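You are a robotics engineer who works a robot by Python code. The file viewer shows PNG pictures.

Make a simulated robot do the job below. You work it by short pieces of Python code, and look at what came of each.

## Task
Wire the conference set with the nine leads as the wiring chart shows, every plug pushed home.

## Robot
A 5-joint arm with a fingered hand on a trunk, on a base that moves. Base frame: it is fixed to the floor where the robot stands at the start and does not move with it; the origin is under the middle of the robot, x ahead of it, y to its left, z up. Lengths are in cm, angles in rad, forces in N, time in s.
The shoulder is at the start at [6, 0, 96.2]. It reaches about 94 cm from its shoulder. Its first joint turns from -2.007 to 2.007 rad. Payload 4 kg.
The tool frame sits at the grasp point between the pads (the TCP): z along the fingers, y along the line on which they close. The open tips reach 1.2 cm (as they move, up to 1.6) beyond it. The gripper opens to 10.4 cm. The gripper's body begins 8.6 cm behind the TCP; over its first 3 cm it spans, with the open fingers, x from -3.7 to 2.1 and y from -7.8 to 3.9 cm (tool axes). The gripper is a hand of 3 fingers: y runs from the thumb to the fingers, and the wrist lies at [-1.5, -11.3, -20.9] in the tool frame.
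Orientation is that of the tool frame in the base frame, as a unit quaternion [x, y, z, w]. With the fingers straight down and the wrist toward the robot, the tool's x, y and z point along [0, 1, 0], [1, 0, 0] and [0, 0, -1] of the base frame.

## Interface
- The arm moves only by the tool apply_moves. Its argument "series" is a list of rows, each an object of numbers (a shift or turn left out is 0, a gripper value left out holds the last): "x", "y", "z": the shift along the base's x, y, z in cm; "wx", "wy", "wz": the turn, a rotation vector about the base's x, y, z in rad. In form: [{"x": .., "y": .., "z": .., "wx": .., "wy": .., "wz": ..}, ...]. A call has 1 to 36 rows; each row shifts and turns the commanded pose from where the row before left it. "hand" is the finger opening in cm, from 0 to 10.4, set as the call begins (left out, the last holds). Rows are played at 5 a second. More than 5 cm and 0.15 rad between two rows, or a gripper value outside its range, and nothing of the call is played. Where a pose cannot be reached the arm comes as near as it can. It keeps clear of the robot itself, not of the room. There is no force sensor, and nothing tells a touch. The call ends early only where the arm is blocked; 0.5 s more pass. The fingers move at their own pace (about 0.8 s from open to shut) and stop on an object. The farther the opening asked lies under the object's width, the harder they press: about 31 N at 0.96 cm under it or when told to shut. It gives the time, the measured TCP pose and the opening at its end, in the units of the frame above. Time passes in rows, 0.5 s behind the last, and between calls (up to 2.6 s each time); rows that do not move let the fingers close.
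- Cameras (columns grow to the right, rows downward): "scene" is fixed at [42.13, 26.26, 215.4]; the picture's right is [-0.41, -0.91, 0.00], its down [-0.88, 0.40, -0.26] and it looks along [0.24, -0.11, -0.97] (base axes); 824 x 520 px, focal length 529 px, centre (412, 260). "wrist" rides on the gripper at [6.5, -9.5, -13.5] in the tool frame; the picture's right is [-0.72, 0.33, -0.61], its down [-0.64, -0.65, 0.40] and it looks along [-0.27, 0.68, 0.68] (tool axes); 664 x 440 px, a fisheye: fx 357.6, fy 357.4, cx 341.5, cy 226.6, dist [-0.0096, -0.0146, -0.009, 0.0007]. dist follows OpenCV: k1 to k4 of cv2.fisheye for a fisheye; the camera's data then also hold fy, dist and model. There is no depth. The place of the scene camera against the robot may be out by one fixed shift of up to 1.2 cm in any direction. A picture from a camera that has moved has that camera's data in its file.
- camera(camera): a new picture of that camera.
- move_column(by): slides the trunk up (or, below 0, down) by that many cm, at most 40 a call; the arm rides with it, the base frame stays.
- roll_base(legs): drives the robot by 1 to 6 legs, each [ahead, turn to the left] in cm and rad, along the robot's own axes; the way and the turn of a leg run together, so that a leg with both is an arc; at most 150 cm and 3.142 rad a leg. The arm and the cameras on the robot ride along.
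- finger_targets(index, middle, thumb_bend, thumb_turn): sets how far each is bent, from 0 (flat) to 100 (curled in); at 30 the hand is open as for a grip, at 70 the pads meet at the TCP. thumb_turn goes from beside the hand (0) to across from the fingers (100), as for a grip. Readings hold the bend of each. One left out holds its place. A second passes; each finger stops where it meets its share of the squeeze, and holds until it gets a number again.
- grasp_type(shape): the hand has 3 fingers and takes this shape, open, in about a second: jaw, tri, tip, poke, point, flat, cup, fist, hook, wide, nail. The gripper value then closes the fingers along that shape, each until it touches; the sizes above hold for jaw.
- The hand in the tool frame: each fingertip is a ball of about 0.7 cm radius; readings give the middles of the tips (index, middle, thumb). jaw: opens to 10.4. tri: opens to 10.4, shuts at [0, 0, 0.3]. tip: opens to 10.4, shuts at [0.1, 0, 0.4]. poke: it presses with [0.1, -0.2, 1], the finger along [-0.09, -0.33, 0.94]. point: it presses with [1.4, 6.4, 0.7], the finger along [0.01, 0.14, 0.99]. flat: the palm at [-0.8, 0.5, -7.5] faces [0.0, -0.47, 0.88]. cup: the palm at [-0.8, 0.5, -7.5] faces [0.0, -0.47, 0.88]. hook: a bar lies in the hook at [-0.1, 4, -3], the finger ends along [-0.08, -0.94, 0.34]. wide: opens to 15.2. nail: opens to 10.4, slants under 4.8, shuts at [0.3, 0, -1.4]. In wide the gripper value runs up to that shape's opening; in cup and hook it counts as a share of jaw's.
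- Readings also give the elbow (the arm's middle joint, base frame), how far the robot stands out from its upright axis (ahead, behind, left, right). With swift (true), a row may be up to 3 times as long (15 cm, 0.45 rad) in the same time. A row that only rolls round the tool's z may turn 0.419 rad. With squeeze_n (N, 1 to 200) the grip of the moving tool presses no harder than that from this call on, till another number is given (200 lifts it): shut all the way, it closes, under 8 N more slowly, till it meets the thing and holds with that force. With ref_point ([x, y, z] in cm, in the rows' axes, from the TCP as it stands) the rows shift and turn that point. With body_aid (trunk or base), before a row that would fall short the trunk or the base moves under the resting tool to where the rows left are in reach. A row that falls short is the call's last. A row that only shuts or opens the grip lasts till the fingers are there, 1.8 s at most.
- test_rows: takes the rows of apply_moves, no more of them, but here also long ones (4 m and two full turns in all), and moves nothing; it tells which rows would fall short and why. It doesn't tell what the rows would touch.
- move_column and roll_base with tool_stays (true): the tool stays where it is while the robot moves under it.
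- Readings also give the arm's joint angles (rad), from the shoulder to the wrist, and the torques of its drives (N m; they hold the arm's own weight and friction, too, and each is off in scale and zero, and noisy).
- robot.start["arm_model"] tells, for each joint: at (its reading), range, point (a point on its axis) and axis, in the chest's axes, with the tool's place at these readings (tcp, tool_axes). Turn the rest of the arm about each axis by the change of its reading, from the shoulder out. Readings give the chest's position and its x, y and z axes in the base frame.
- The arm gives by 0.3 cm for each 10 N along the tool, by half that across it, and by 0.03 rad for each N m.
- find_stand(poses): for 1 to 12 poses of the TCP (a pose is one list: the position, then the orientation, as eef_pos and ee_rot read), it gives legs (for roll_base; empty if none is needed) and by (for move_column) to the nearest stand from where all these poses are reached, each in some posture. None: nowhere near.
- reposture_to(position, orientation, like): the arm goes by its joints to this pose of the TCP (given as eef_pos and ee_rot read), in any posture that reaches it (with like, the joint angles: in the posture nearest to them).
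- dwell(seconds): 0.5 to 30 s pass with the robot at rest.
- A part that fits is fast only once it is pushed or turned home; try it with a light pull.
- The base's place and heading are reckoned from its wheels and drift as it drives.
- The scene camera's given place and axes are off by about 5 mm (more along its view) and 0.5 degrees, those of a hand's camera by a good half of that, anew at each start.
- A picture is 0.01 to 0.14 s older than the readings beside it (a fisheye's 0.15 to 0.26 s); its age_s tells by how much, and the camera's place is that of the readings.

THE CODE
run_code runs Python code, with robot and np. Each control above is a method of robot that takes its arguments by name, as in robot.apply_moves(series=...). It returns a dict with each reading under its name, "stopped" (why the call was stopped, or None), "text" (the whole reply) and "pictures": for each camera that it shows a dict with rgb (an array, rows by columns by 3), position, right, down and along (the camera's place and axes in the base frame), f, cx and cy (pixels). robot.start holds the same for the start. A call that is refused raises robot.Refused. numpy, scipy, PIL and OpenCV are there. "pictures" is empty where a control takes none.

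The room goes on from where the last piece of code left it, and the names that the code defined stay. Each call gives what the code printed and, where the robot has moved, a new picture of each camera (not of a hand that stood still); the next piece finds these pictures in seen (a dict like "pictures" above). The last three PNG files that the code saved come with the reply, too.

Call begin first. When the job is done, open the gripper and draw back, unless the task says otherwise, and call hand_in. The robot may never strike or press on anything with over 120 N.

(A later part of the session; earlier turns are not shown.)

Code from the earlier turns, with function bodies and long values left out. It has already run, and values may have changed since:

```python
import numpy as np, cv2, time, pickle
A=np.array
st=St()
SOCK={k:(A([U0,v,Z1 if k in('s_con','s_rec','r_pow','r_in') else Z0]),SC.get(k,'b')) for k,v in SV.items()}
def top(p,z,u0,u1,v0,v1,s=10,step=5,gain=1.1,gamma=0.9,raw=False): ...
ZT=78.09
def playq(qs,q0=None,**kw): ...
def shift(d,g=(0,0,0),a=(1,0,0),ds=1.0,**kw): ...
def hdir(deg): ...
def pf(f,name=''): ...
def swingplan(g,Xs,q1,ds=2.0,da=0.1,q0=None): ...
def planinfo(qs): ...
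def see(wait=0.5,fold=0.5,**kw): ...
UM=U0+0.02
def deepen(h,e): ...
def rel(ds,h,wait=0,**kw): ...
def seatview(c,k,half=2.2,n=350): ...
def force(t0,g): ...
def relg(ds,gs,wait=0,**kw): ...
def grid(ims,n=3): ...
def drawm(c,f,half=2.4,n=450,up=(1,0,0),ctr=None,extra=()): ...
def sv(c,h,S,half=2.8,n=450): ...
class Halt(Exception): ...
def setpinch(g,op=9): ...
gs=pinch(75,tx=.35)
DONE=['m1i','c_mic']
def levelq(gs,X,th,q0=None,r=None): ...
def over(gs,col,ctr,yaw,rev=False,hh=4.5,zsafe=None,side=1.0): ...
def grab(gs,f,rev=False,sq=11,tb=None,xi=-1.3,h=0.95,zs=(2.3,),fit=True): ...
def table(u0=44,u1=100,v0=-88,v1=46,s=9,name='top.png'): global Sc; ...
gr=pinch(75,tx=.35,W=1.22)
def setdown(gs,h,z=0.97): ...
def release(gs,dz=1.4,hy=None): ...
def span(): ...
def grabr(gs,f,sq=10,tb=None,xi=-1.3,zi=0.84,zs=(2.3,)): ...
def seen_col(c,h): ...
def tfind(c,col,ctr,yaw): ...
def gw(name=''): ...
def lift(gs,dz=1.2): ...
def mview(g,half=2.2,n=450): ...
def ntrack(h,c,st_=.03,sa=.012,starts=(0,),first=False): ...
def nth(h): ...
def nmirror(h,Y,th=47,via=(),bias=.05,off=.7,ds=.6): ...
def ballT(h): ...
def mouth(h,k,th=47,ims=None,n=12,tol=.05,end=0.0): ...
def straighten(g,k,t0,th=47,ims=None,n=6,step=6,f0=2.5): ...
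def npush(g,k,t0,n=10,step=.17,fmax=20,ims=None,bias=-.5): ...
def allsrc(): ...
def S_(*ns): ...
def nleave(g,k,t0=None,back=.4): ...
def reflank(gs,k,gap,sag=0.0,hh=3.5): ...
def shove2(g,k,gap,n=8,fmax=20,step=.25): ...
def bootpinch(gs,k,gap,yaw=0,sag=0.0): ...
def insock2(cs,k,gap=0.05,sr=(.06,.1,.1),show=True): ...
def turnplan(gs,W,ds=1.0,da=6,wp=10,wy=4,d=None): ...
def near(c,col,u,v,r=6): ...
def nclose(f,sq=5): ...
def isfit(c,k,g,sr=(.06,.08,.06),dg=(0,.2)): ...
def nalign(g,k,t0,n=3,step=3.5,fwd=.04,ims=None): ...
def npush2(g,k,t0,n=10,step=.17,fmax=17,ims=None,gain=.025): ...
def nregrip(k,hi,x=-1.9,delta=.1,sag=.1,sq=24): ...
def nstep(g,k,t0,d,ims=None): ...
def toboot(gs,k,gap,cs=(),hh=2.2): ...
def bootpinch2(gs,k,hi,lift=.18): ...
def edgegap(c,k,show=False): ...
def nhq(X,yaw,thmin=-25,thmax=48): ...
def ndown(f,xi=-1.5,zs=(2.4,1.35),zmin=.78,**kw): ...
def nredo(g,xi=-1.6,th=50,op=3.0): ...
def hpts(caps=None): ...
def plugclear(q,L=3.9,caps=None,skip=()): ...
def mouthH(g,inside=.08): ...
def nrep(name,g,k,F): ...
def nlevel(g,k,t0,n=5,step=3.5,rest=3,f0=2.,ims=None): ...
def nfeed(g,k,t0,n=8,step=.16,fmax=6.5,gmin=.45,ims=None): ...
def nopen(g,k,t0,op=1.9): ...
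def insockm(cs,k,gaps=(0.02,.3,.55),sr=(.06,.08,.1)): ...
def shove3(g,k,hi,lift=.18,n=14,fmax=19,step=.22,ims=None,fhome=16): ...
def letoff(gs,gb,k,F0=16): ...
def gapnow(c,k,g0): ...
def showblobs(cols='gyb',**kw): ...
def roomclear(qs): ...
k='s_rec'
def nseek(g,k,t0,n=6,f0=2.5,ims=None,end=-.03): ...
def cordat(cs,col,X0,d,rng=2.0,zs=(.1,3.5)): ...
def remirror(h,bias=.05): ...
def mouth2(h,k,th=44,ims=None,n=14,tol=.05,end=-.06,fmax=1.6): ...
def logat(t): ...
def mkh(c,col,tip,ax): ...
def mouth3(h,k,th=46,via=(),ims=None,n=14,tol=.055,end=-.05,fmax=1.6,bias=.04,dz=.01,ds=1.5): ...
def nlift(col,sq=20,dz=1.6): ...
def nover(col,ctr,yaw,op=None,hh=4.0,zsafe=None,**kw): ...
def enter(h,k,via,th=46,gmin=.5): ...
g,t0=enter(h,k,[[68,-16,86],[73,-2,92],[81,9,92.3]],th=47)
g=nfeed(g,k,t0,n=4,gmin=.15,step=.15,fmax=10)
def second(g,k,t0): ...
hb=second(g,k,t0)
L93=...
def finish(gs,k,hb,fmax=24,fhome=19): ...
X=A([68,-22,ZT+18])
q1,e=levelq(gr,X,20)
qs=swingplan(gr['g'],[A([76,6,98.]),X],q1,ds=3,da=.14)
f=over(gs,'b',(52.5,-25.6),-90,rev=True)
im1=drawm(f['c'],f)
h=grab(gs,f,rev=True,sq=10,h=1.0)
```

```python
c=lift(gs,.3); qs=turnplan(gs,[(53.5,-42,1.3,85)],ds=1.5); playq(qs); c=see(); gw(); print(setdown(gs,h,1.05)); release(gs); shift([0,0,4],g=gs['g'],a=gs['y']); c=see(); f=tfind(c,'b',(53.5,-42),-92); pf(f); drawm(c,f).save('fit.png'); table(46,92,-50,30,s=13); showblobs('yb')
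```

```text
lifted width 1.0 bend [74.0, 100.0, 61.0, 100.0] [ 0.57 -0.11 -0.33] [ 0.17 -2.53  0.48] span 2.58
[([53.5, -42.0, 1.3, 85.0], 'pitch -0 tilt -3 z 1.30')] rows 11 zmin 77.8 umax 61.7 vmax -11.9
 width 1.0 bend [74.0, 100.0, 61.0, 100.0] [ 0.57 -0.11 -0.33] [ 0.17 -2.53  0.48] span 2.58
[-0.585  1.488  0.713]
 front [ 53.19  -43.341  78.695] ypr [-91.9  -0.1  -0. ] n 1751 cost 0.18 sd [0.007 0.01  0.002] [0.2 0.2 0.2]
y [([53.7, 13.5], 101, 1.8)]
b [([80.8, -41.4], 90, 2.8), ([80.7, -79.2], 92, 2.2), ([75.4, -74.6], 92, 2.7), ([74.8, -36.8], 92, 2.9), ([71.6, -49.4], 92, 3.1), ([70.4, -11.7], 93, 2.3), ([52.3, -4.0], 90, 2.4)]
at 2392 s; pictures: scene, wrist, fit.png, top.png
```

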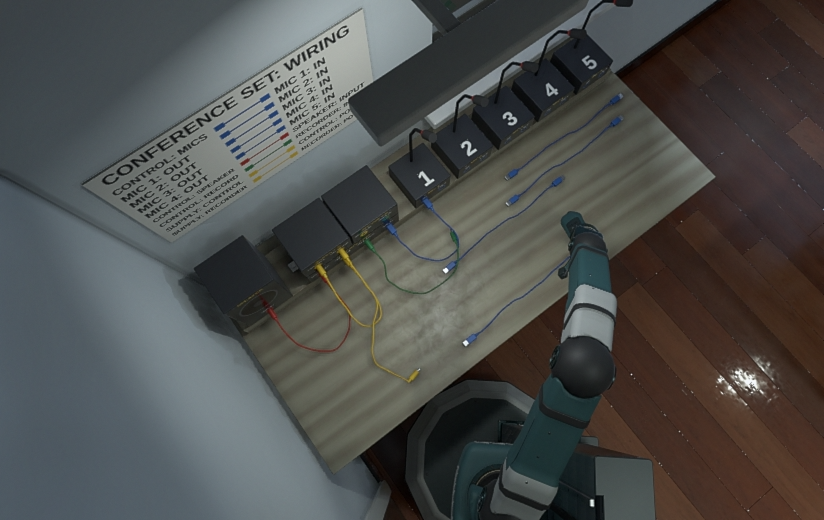

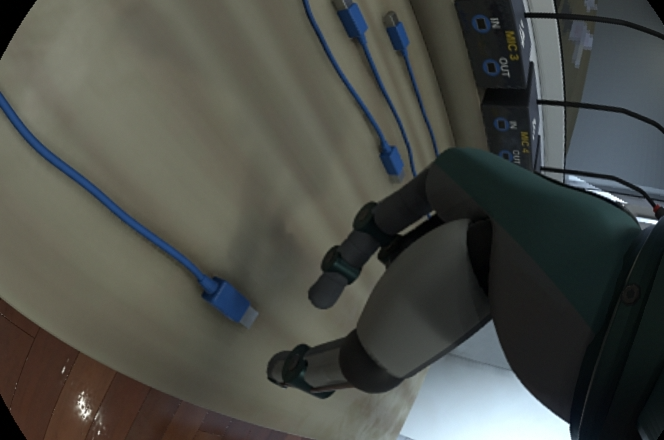

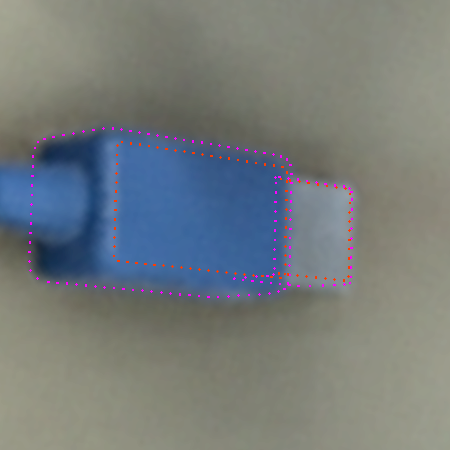

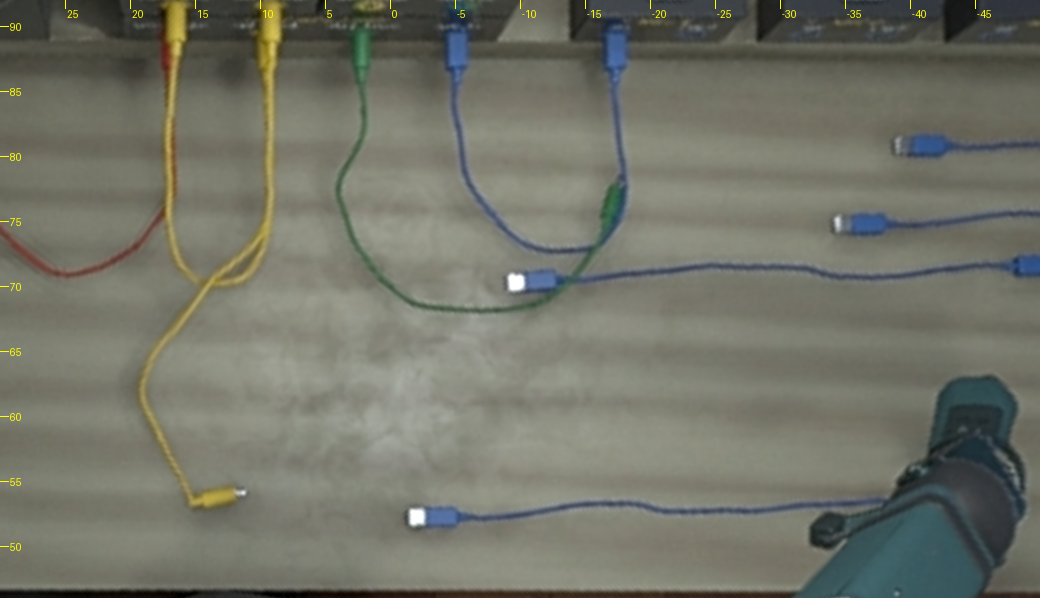

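```python
setpinch(gr,10); f=over(gr,'y',(53.7,13.5),-79,zsafe=90); im1=drawm(f['c'],f)
if f['med']>.6: im1.save('halt.png'); raise Halt('fit')
h=grabr(gr,f,xi=-1.3,zi=.88); c=lift(gr,.5)
qs=turnplan(gr,[(56,8,1.5,-55),(60,2,1.6,-10),(63,-2,1.6,35),(64,-3,1.2,55)]); print(roomclear(qs))
playq(qs[:15]); c=see(); gw('half')
if span()<1.8: raise Halt('lost')
playq(qs[15:]); c=see(); gw('end'); print(setdown(gr,h,1.0)); release(gr); shift([0,0,4],g=gr['g'],a=gr['y']); c=see(); top(c,ZT+.6,52,76,-16,16,s=22).save('top.png')
```

```text
over: q [0.873 0.405 2.298 0.845 2.938] lean -5.7 mismatch 2.0
 front [53.732 11.81  78.701] ypr [-78.9  -0.2  -0. ] n 1552 cost 0.24 sd [0.004 0.005 0.002] [0.  0.2 0.2]
down: yaw -78.4 mismatch 0.0 lean -5.6 I,T [[-1.2, -1.48, 0.41], [-1.4, 2.28, 0.69]] cost 0.32
  index height 0.92 F [-0.3  0.3  1.5] [ 0.62 -0.42 -0.36]
  closed: heights [0.76 0.73] span 2.34 F [-1.2  0.  -1.6]
  held: tip [ 2.875 -1.504  0.099] axis [ 0.989 -0.131 -0.061] theta -7.9 side 22.1 ypr [-73.5   1.   -0.1] cost 0.37 I,M,T [[-1.49, -1.07, 0.11], [-2.49, -1.88, 5.8], [-1.58, 1.27, 0.09]]
lifted width 0.78 bend [74.0, 100.0, 68.0, 100.0] [ 0.48 -0.19 -0.17] [ 0.22 -2.41  0.49] span 2.33
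[([56.0, 8.0, 1.5, -55.0], 'pitch -2 tilt -17 z 1.50'), ([60.0, 2.0, 1.6, -10.0], 'pitch 1 tilt -24 z 1.72'), ([63.0, -2.0, 1.6, 35.0], 'pitch 6 tilt -21 z 1.60'), ([64.0, -3.0, 1.2, 55.0], 'pitch 7 tilt -9 z 1.20')] rows 26 zmin 77.1 umax 71.7 vmax 16.5
14.8
half width 0.77 bend [74.0, 100.0, 68.0, 100.0] [ 0.48 -0.19 -0.17] [ 0.22 -2.41  0.49] span 2.33
end width 0.77 bend [74.0, 100.0, 68.0, 100.0] [ 0.48 -0.19 -0.17] [ 0.22 -2.41  0.49] span 2.33
[-0.229 -0.921 -2.205]
at 2428 s; pictures: scene, wrist, top.png
```

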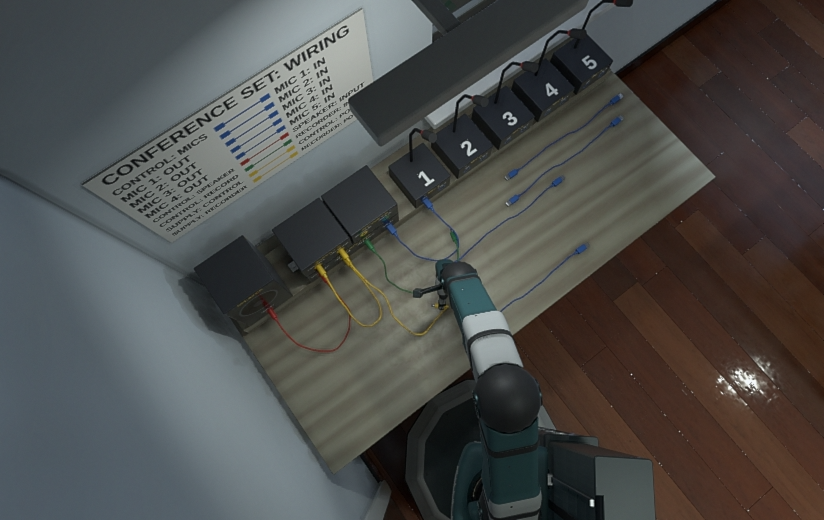

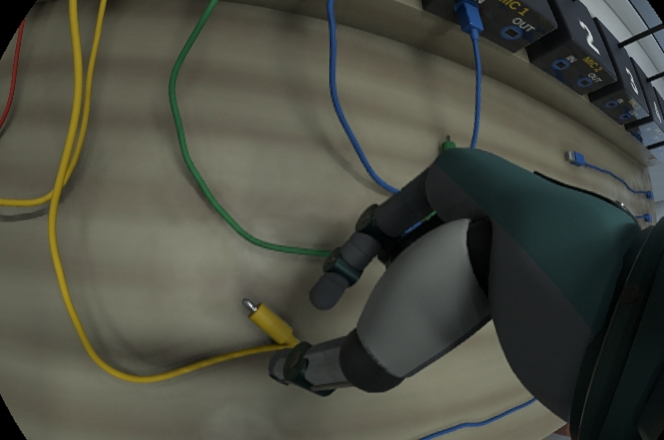

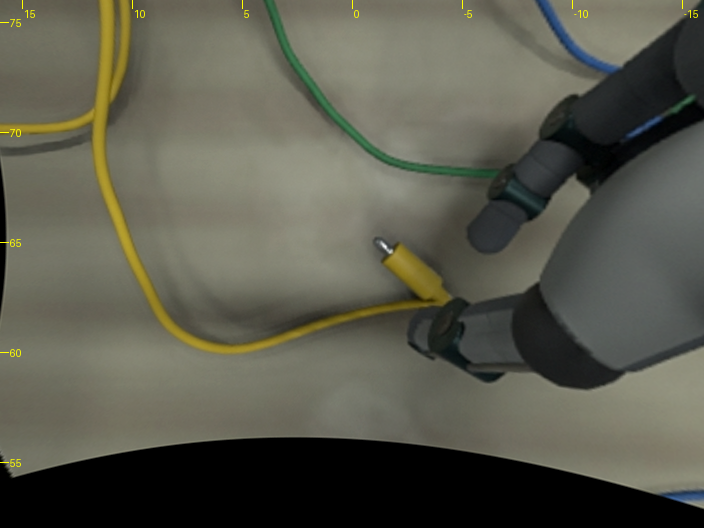

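```python
f=tfind(c,'y',(63.7,-2.7),48); pf(f); h=grabr(gr,f,xi=-.75,zi=.88); c=lift(gr,.4)
playq(turnplan(gr,[(66,-4.5,1.3,5),(66,-4.5,1.3,-20),(66,-4.5,1.3,12)])); c=see(); gw('end'); print(setdown(gr,h,1.25)); release(gr); shift([0,0,4],g=gr['g'],a=gr['y']); c=see(); top(c,ZT+.6,52,76,-16,16,s=22).save('top.png')
```

```text
front [64.554 -1.704 78.7  ] ypr [49.  0. -0.] n 1287 cost 0.26 sd [0.005 0.005 0.002] [0.  0.2 0.2]
down: yaw 49.4 mismatch 0.0 lean 6.1 I,T [[-0.74, -1.4, 0.45], [-0.71, 2.25, 0.83]] cost 0.36
  index height 0.90 F [-0.9  0.1  1.1] [ 0.46 -0.45 -0.26]
  closed: heights [1.05 0.77] span 2.27 F [ 0.3  0.3 -1.7]
  held: tip [ 2.161 -1.351  0.554] axis [ 0.973 -0.149  0.176] theta 3.2 side 23.4 ypr [57.9 -0.5  0. ] cost 0.58 I,M,T [[-0.76, -1.03, 0.35], [-3.21, -1.51, 5.48], [-0.76, 1.22, 0.07]]
lifted width 0.72 bend [74.0, 100.0, 68.0, 100.0] [ 0.71 -0.09 -0.24] [ 0.3  -2.22  0.44] span 2.27
[([66.0, -4.5, 1.3, 5.0], 'pitch 2 tilt -18 z 1.42'), ([66.0, -4.5, 1.3, -20.0], 'pitch 1 tilt -22 z 1.62'), ([66.0, -4.5, 1.3, 12.0], 'pitch 2 tilt -16 z 1.34')] rows 19 zmin 76.8 umax 72.5 vmax 5.2
end width 0.71 bend [74.0, 100.0, 68.0, 100.0] [ 0.71 -0.09 -0.24] [ 0.3  -2.22  0.44] span 2.27
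[ 0.054 -0.091 -0.784]
at 2450 s; pictures: scene, wrist, top.png
```

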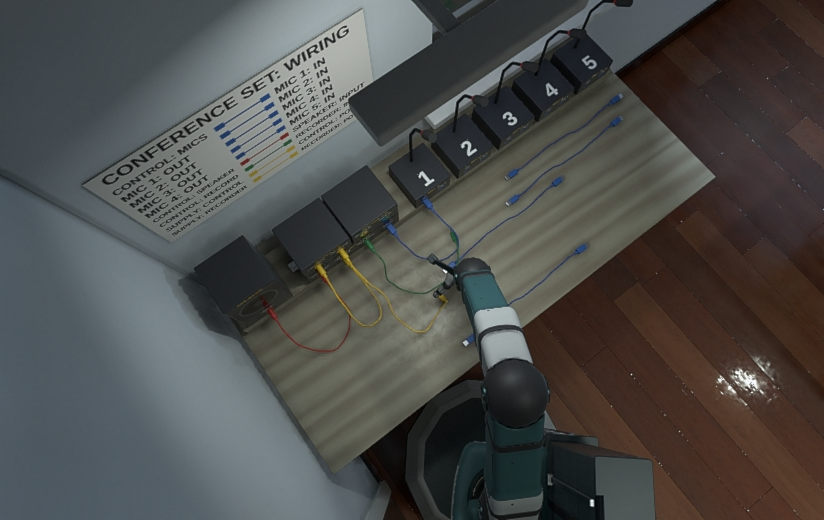

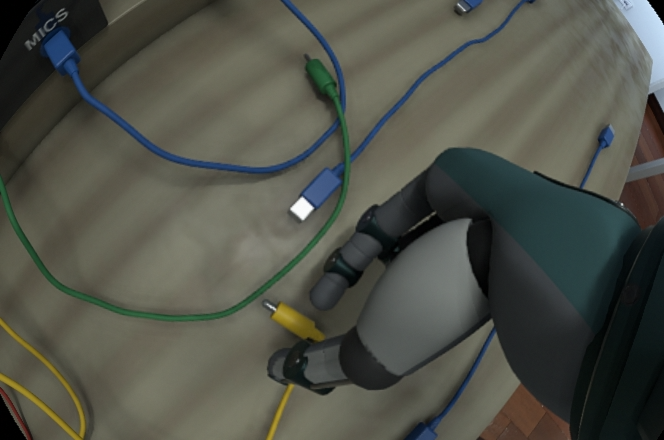

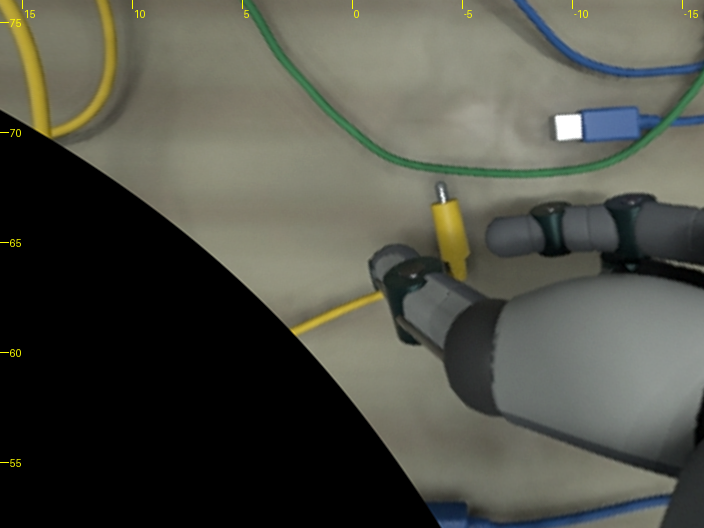

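```python
L93=L93.replace("bias=.04,dz=.01,ds=1.5):","bias=.04,dz=.01,ds=1.5,mir=True):").replace("t0=None; nm=0; w0","t0=None; nm=0 if mir else 2; w0").replace("if con>=(14 if h['col']=='y' else 5): g=deepen","if mir and con>=(14 if h['col']=='y' else 5): g=deepen").replace("def enter(h,k,via,th=46,gmin=.5):","def enter(h,k,via,th=46,gmin=.5,**kw):").replace("mouth3(h,k,th=th,via=via,ims=ims)","mouth3(h,k,th=th,via=via,ims=ims,**kw)")
open('lib93.py','w').write(L93); exec(L93)
k='r_pow'; S=SOCK[k][0]
f=nover('y',(65.6,-4.4),11,thmin=50,thmax=50); f=ndown(f,xi=-1.6,thmin=50,thmax=50); g=nclose(f); h=nlift('y',18); im1=drawm(h['c'],h); im1.save('fit.png')
if nth(h)<36 or st.r['grip_width']<.45: raise Halt('poor grip')
h=deepen(h,.2); h['tx']=.35
h=nmirror(h,[UM,0.2,92.],th=47,via=[[70,-3,83],[76,-1,89],[82,.3,90]],off=.6,ds=1.5); grid([im1,mview(h),drawm(h['c'],h)],3).save('fit.png')
```

```text
nover: q [ 1.344  0.736  2.437 -1.063  1.103] lean 50.0 mismatch 6.3
 front [67.018 -4.019 78.7  ] ypr [12.7  0.1 -0. ] n 968 cost 0.43 sd [0.004 0.006 0.002] [0.  0.2 0.3]
down: yaw 12.5 mismatch 4.6 lean 50.0 I,T [[-1.46, -1.92, 0.73], [-1.75, 1.98, 0.83]] cost 0.35
  heights [0.87 0.98] F [-0.5  0.1  0.8]
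  heights [0.89 0.99] F [ 0.2 -0.3 -0.1]
  heights [0.79 0.9 ] F [-0.2 -0.   0.2]
  heights [0.75 0.84] F [-0.7 -2.1 -3.2]
closed width 0.91 bend [74.0, 99.0, 50.0, 100.0] [ 0.46  1.03 -1.31] [ 0.24 -1.28 -1.63] span 2.34
  plug yaw 11.4 hand 17.1 I,T [[-1.27, -1.03, 0.28], [-1.89, 1.23, 0.32]] cost 0.49 F [-0.2 -0.3 -1.6]
tight width 0.76 bend [75.0, 100.0, 50.0, 100.0] [ 0.35  0.98 -1.39] [ 0.21 -1.3  -1.61] span 2.29
up width 0.77 bend [75.0, 100.0, 50.0, 100.0] [ 0.42  0.9  -1.35] [ 0.25 -1.23 -1.44] span 2.14
  held: tip [ 1.832 -0.115  0.51 ] axis [0.656 0.017 0.755] theta 49.5 side 36.3 ypr [16.   1.   0.1] cost 0.54 I,M,T [[-1.36, -1.05, 0.15], [-5.76, -0.13, 2.14], [-1.58, 1.07, 0.08]]
  held: tip [ 1.854 -0.141  0.481] axis [0.667 0.008 0.745] theta 48.4 side 36.6 ypr [16.5  1.9  0.1] cost 0.52 I,M,T [[-1.36, -1.06, 0.15], [-5.72, -0.1, 2.21], [-1.56, 1.07, 0.09]]
theta 48.1 delta 0.12
tip [86.9    0.241 89.298] rows 15 zmin 78.5 umax 85.5 vmax 6.6
 width 0.76 bend [75.0, 100.0, 50.0, 100.0] [ 0.42  0.9  -1.35] [ 0.25 -1.23 -1.44] span 2.14
   theta 42.6 cost 0.40
   mirror e 0.14 contrast 30 text 3 at z 92.17 [22 25 27 28 29 29 29 31 30 30 25 16  6 -1 -4 -3 -2 -1 -1 -1 -1]
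   mirror e 0.01 contrast 32 text 4 at z 92.14 [26 28 28 29 29 30 31 30 30 24 14  4 -2 -4 -3 -3 -3 -3 -3 -3 -3]
  held: tip [ 1.911 -0.107  0.632] axis [ 0.733 -0.052  0.678] theta 41.0 side 38.9 ypr [-2.6  3.7 39. ] cost 0.41 I,M,T [[-1.54, -0.88, 0.44], [-5.62, 0.33, 2.89], [-1.61, 1.26, 0.4]]
delta 0.42 theta 42.8 rings 3
at 2475 s; pictures: scene, wrist, fit.png
```

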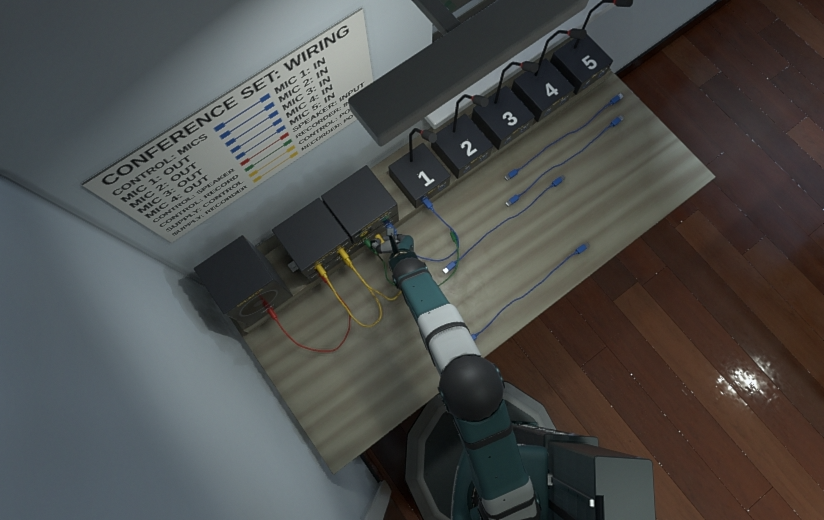

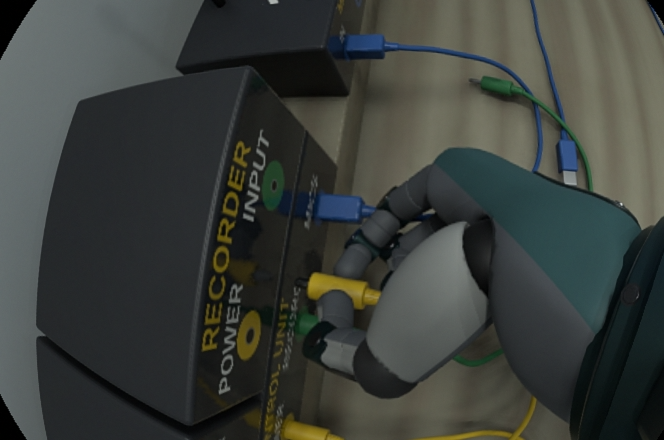

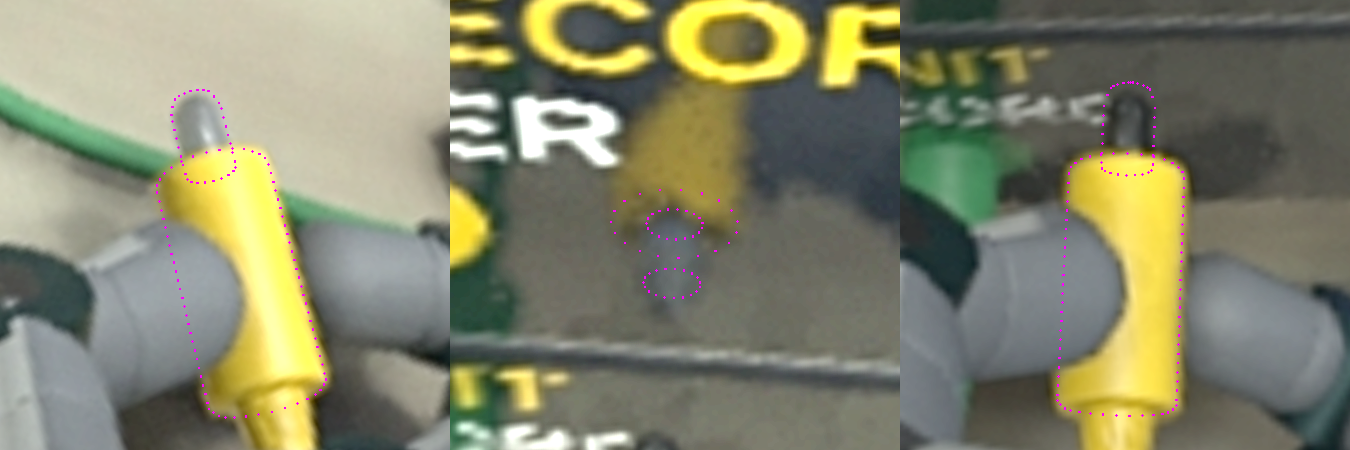

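```python
g,t0=enter(h,k,[[85.7,1,90.5]],th=47,mir=False,ds=.8,gmin=.3)
```

```text
rows 6 zmin 86.4 umax 85.9 vmax 8.2 6.3
  ball-S [-0.53  0.02  0.07] e 0.06 con 64 th 40.2 w 0.76 F [ 0.  0. -0.] cost 0.39 rings 4
  ball-S [-0.45 -0.04  0.  ] e -0.02 con 78 th 41.2 w 0.76 F [ 0.8 -0.2 -0.4] cost 0.39 rings 4
  ball-S [-0.25  0.06  0.03] e 0.07 con 0 th 40.3 w 0.76 F [ 0.8 -0.2 -0.4] cost 0.42 rings 4
  ball-S [-0.29  0.05  0.06] e -0.17 con 53 th 40.3 w 0.68 F [ 0.9 -0.1 -0.6] cost 0.43 rings 4
  ball-S [-0.3   0.06  0.06] e -0.15 con 58 th 40.5 w 0.68 F [ 0.7 -0.2 -0.4] cost 0.41 rings 4
  ball-S [-0.32  0.02  0.02] e -0.14 con 50 th 41.0 w 0.68 F [ 0.9 -0.  -0.5] cost 0.37 rings 4
  ball-S [-0.18  0.03 -0.07] e 0.12 con 0 th 41.9 w 0.68 F [ 1.2 -0.3 -0.7] cost 0.35 rings 4
  ball-S [-0.13 -0.01 -0.07] e 0.05 con 0 th 42.5 w 0.68 F [ 1.7 -0.5 -1. ] cost 0.37 rings 4
  resistance
  mouth gap 0.81 at mouth [-0.02 -0.05] ypr [-1.2  4.6] th 42.5 pinch x -1.56 w 0.68 F [ 1.7 -0.5 -1. ] cost 0.37 rings 4
Traceback (most recent call last):
  File "code368", line 2, in <module>
    g,t0=enter(h,k,[[85.7,1,90.5]],th=47,mir=False,ds=.8,gmin=.3)
         ~~~~~^^^^^^^^^^^^^^^^^^^^^^^^^^^^^^^^^^^^^^^^^^^^^^^^^^^
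Halt: on the rim?
at 2485 s; pictures: scene, wrist, push.png
```

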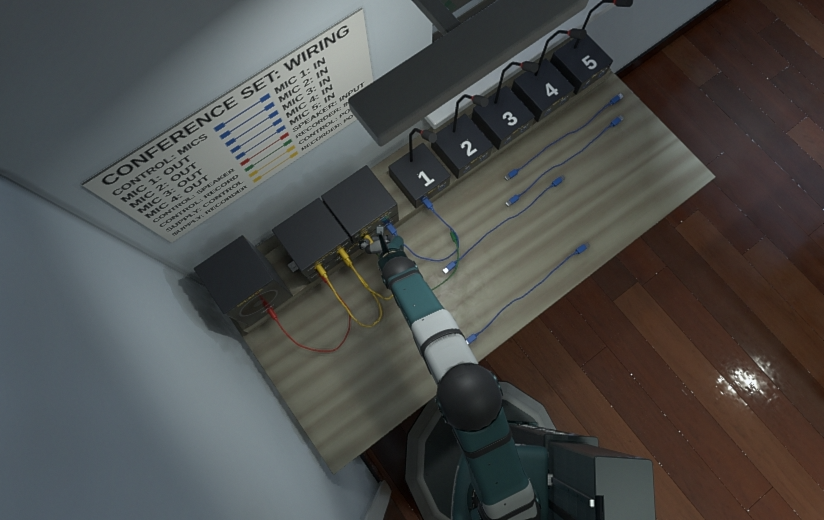

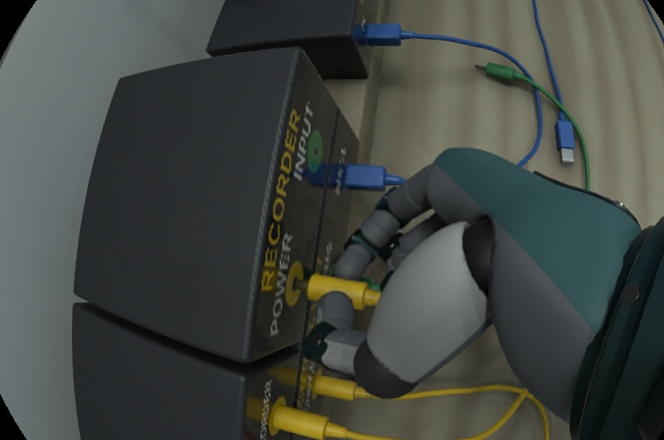

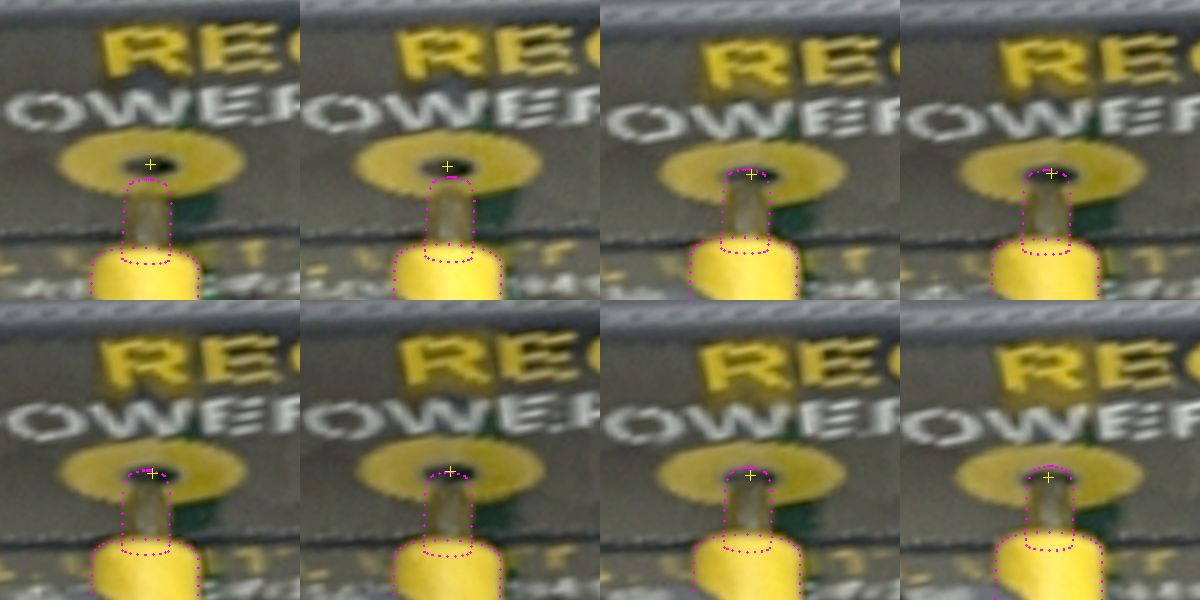

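```python
g,t0=st.last; ims=[]
for d in ([.08,.01,.09],[.09,0,.02]):
    rel([d],g); c=see(); g=ntrack(g,c,st_=.04); nrep('in',g,k,force(t0,mouthH(g))); ims.append(sv(c,g,S,half=2.4,n=300))
    if np.linalg.norm(g['F'][1:])>2: raise Halt('side load')
if (ballT(g)-S)[0]<-.1: raise Halt('rim')
g=nlevel(g,k,t0,ims=ims); g=nfeed(g,k,t0,ims=ims,n=8,gmin=.3,step=.14,fmax=9); grid(ims[-12:],4).save('push.png')
```

```text
in gap 0.79 at mouth [-0.02  0.17] ypr [-1.8  7.4] th 40.1 pinch x -1.48 w 0.68 F [ 2.9 -0.5 -1. ] cost 0.40 rings 4
  in gap 0.78 at mouth [-0.02  0.17] ypr [-1.5  7.4] th 40.2 pinch x -1.51 w 0.73 F [ 2.2 -0.7 -0.6] cost 0.37 rings 4
Traceback (most recent call last):
  File "code369", line 6, in <module>
    if (ballT(g)-S)[0]<-.1: raise Halt('rim')
                            ^^^^^^^^^^^^^^^^^
Halt: rim
at 2487 s; pictures: scene, wrist
```

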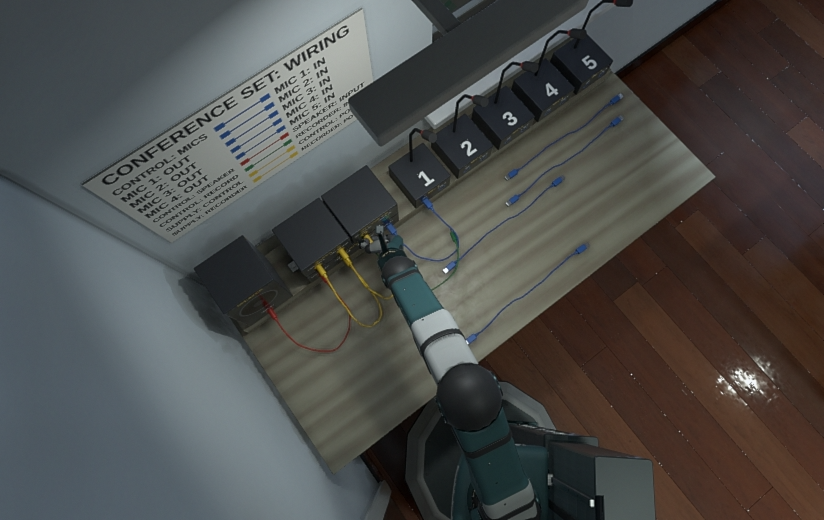

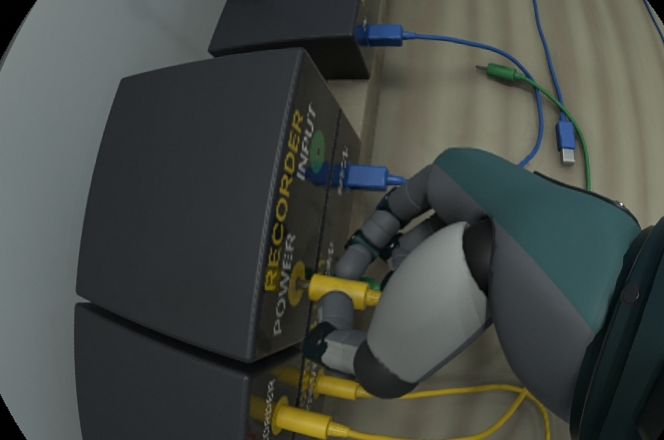

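```python
F0=A([.6,-.2,-.4]); ims=[]
for j in range(4):
    F=g['F']-F0; rel([[.1,*np.clip(-F[1:]*.04,-.06,.06)]],g); c=see(); g=ntrack(g,c,st_=.04); nrep('in',g,k,force(t0,mouthH(g))); ims.append(sv(c,g,S,half=2.,n=300))
    if np.linalg.norm((g['F']-F0)[1:])>2 or g['F'][0]>4.5 or g['gap']<.68: break
grid(ims,4).save('push.png')
```

```text
in gap 0.69 at mouth [-0.01  0.12] ypr [-0.7  6.8] th 41.2 pinch x -1.47 w 0.6 F [3.7 1.  1.7] cost 0.43 rings 4
at 2488 s; pictures: scene, wrist, push.png
```

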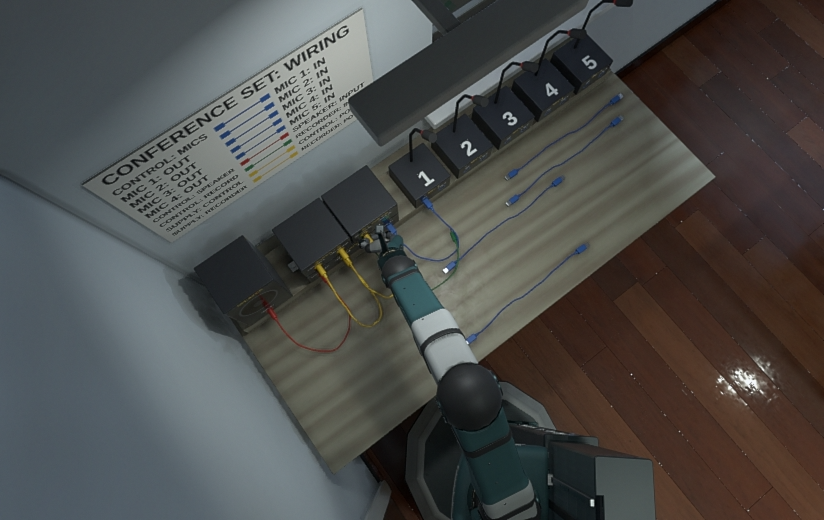

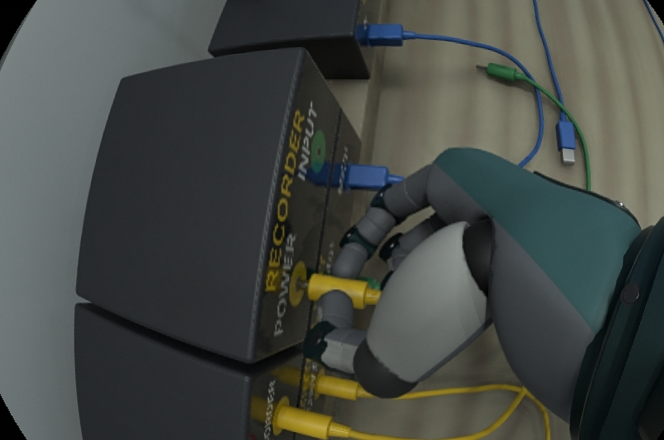

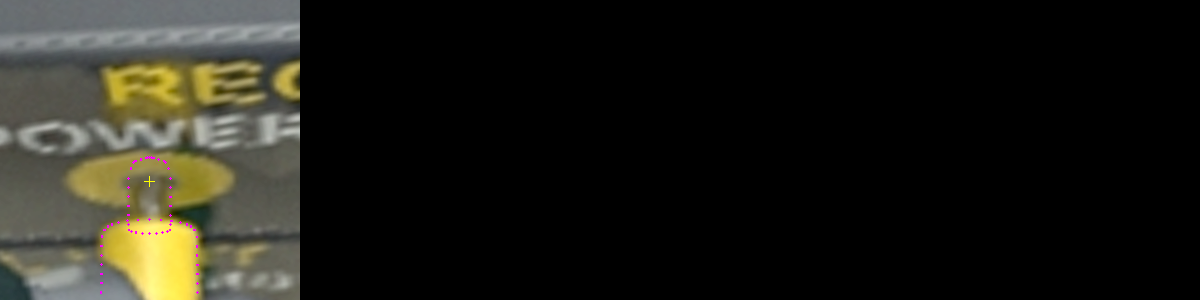

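```python
ims=[]; rel([[0,-.03,-.06]],g); c=see(); g=ntrack(g,c,st_=.04); nrep('eased',g,k,force(t0,mouthH(g)))
g=nlevel(g,k,t0,ims=ims)
if st.r['grip_width']<.25: raise Halt('lost')
g=nfeed(g,k,t0,ims=ims,n=8,gmin=.3,step=.14,fmax=9); grid(ims[-12:],4).save('push.png')
```

```text
eased gap 0.65 at mouth [-0.04  0.06] ypr [0.9 6.1] th 42.7 pinch x -1.49 w 0.6 F [3.8 0.9 1. ] cost 0.41 rings 4
  level gap 0.62 at mouth [-0.01  0.05] ypr [-0.1  1. ] th 43.8 pinch x -1.48 w 0.6 F [ 2.8 -2.  -1.2] cost 0.40 rings 3
  feed gap 0.62 at mouth [-0.02  0.07] ypr [-0.6  1.8] th 42.9 pinch x -1.48 w 0.59 F [ 4.4 -1.7 -1.3] cost 0.40 rings 3
  feed gap 0.53 at mouth [-0.01  0.23] ypr [-1.3  4.9] th 40.0 pinch x -1.39 w 0.59 F [ 6.8 -0.2 -0.4] cost 0.38 rings 3
  feed gap 0.49 at mouth [-0.01  0.13] ypr [-0.5  2.5] th 42.4 pinch x -1.38 w 0.6 F [ 7.8 -0.3 -0.4] cost 0.39 rings 3
  feed gap 0.40 at mouth [0.02 0.2 ] ypr [-2.2  3.5] th 40.5 pinch x -1.35 w 0.6 F [ 7.9 -0.2 -0.5] cost 0.39 rings 3
  feed gap 0.38 at mouth [0.01 0.18] ypr [-1.9  3.2] th 40.9 pinch x -1.34 w 0.6 F [10.3  0.2 -0.2] cost 0.38 rings 3
at 2495 s; pictures: scene, wrist, push.png
```

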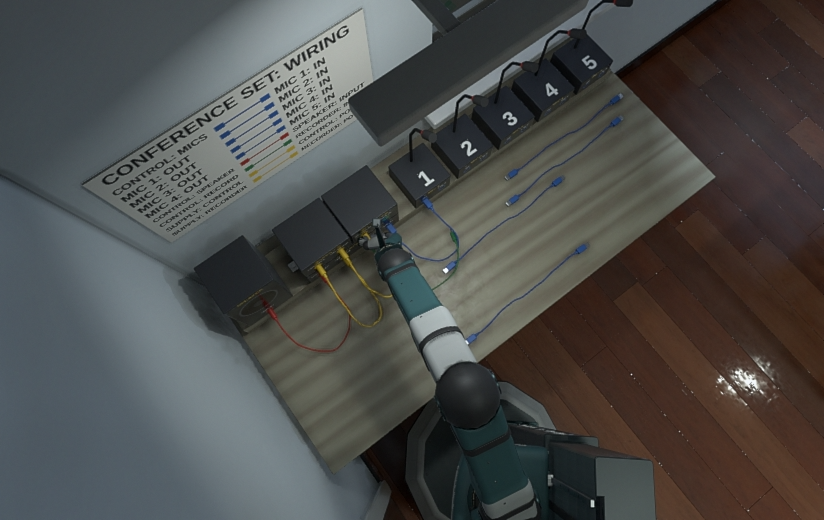

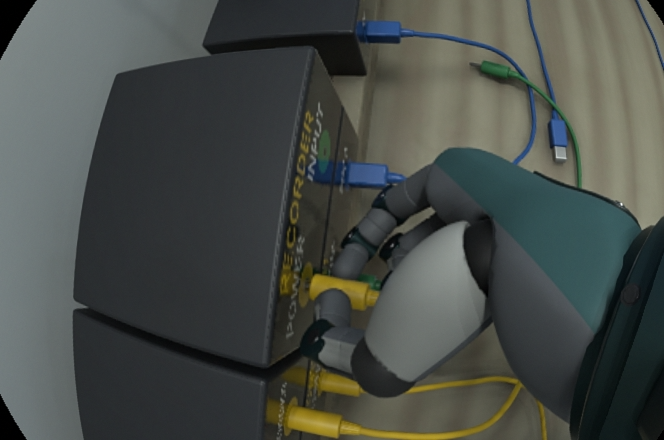

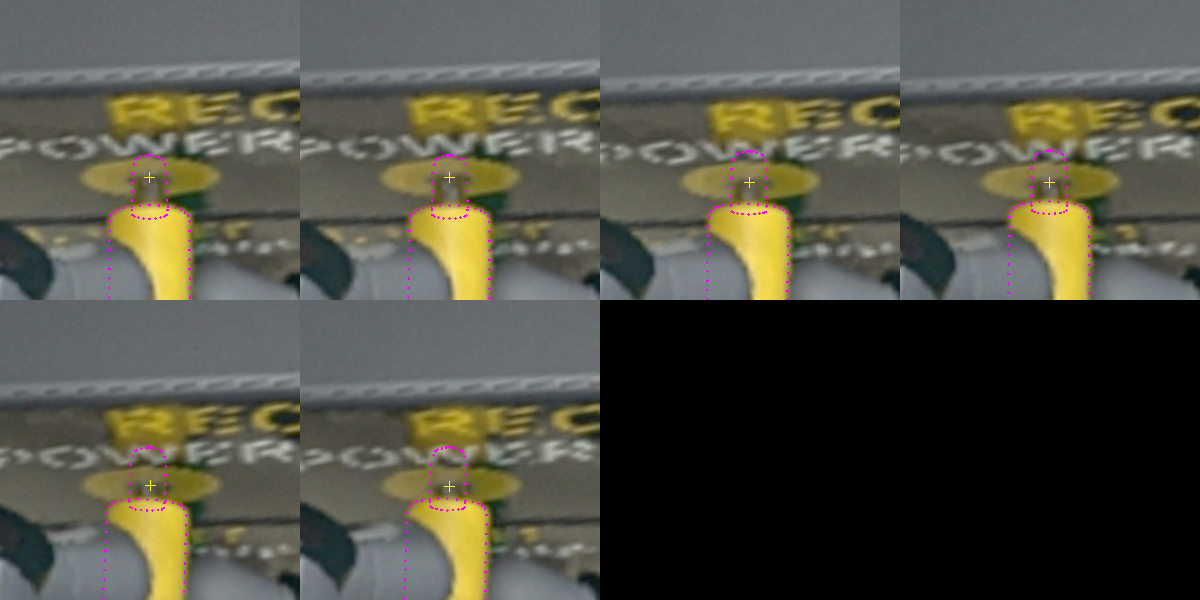

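```python
hb=second(g,k,t0); c=finish(gr,k,hb)
```

```text
unloaded [-0.7  1.4  0. ]
free gap 0.50 ypr [-2.8  3.1  0.1] cost 0.30 I,T [[-4.09, -1.88, 1.8], [-4.13, 0.68, 4.17]] 
r_pow gap 0.497 [-3.   5.2  0.1] [-0.49  0.03  0.07] cost 0.36
  rear-S [-3.08  0.17 -0.17]
  boot span 1.73
  push gap 0.54 edge 0.53 [2.4 5.3] F [1.6 0.2 1.3] mid [-3.97 -0.12 -0.31] span 1.62 cost 0.45 rings 5
  push gap 0.50 edge 0.49 [2.2 3.3] F [3.5 1.6 1.2] mid [-3.92 -0.12 -0.14] span 1.62 cost 0.42 rings 4
  push gap 0.57 edge 0.47 [3.1 2.6] F [ 8.   1.8 -0.4] mid [-3.89 -0.13 -0.06] span 1.81 cost 0.40 rings 5
  push gap 0.45 edge 0.45 [3.3 3. ] F [10.2  3.1  0.7] mid [-3.83 -0.16 -0.07] span 1.81 cost 0.47 rings 4
  push gap 0.29 edge 0.20 [3.2 1.6] F [ 9.7  2.2 -0.2] mid [-3.6  -0.17 -0.02] span 1.66 cost 0.43 rings 4
  push gap 0.07 edge 0.00 [3.5 0.5] F [9.9 2.2 0.6] mid [-3.43 -0.21  0.06] span 1.66 cost 0.47 rings 5
  push gap 0.11 edge -0.02 [ 3.2 -0.9] F [13.7  2.   0.8] mid [-3.43 -0.1   0.13] span 1.69 cost 0.52 rings 4
  push gap 0.02 edge -0.04 [ 2.1 -0.7] F [15.7  2.6  1. ] mid [-3.46 -0.01  0.23] span 1.70 cost 0.49 rings 4
  push gap 0.12 edge -0.04 [ 1.8 -1.5] F [19.5  2.7  1.6] mid [-3.42 -0.06  0.18] span 1.76 cost 0.47 rings 4
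r_pow gaps [(np.float64(0.01), np.float64(0.42)), (np.float64(0.07), np.float64(0.69)), (np.float64(0.47), np.float64(0.97))] ypr [ 0.6 -0. ]
edge gap -0.04
at 2525 s; pictures: scene, wrist, fit.png, push.png
```

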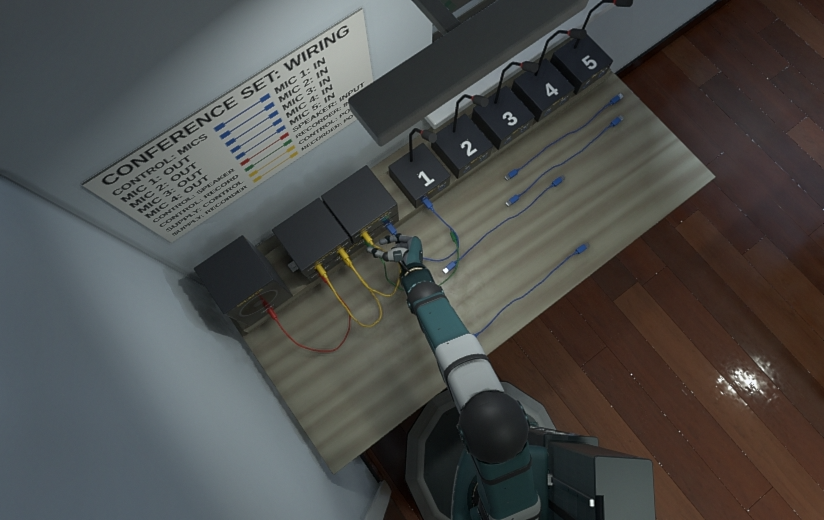

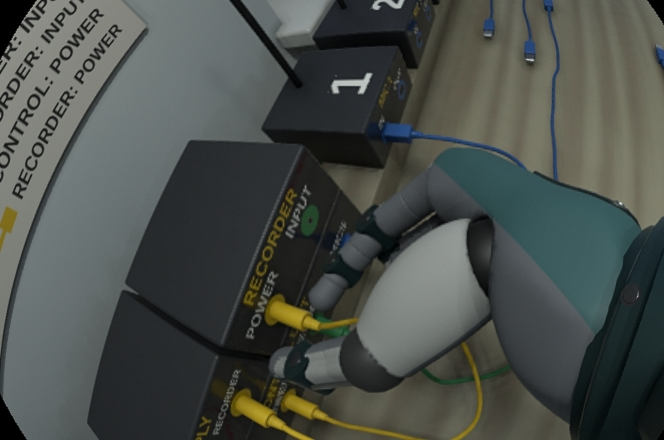

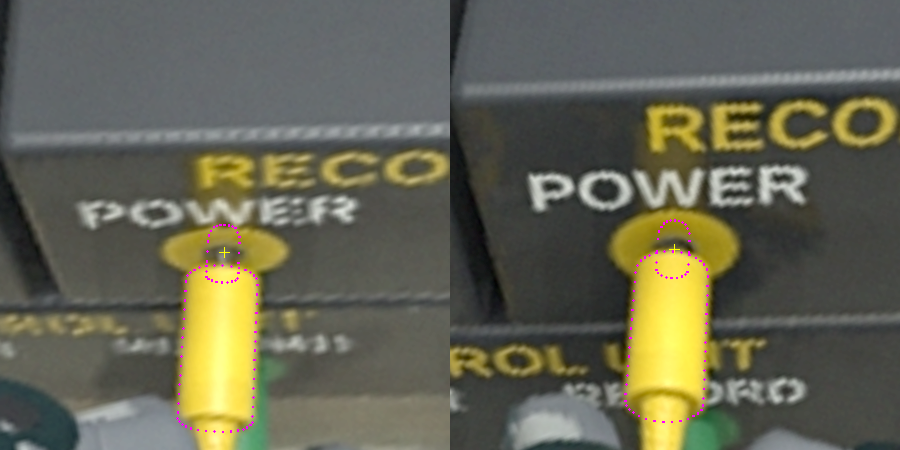

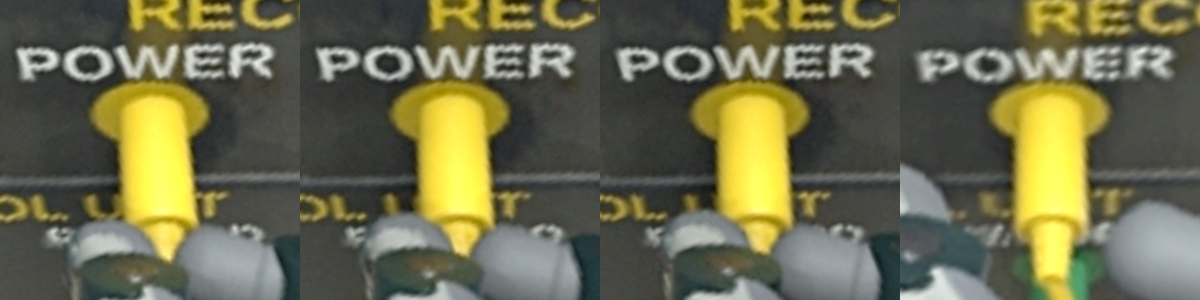

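```python
DONE.append('r_pow'); relg([[-1.5,0,2],[-2,-2,1]],gr); cs=[]
for X in ([72,-9,ZT+11],[72,-16,ZT+11]):
    X=A(X); q1,e=levelq(gr,X,35); qs=swingplan(gr['g'],[X],q1,ds=3,da=.14); print(planinfo(qs),roomclear(qs)); playq(qs); cs.append(see())
f=tfind(cs[0],'g',(76.4,-16.5),-18); pf(f)
for u in (74,76,78,80,82): print(u,cordat(cs,'b',(u,-16.5),hdir(0),rng=2.5,zs=(.1,7.5)))
grid([top(c,ZT+.6,66,86,-26,-6,s=25) for c in cs]+[drawm(cs[0],f)],3).save('top.png')
```

```text
rows 6 zmin 86.3 umax 78.6 vmax 5.2 14.4
rows 3 zmin 86.4 umax 73.2 vmax -3.4 17.2
 front [ 77.656 -17.672  78.7  ] ypr [-29.5  -0.    0. ] n 735 cost 0.75 sd [0.012 0.012 0.002] [0.  0.2 0.5]
74 (array([ 74.   , -16.597,  82.33 ]), np.float64(0.18998168406992355))
76 (array([ 76.   , -17.378,  81.335]), np.float64(0.9789918016223087))
78 (array([ 78.   , -17.068,  82.714]), np.float64(0.9187345624853507))
80 (array([ 80.   , -16.404,  84.031]), np.float64(0.8821575857316365))
82 (array([ 82.   , -15.986,  84.944]), np.float64(0.8746053905331866))
at 2531 s; pictures: scene, wrist, top.png
```

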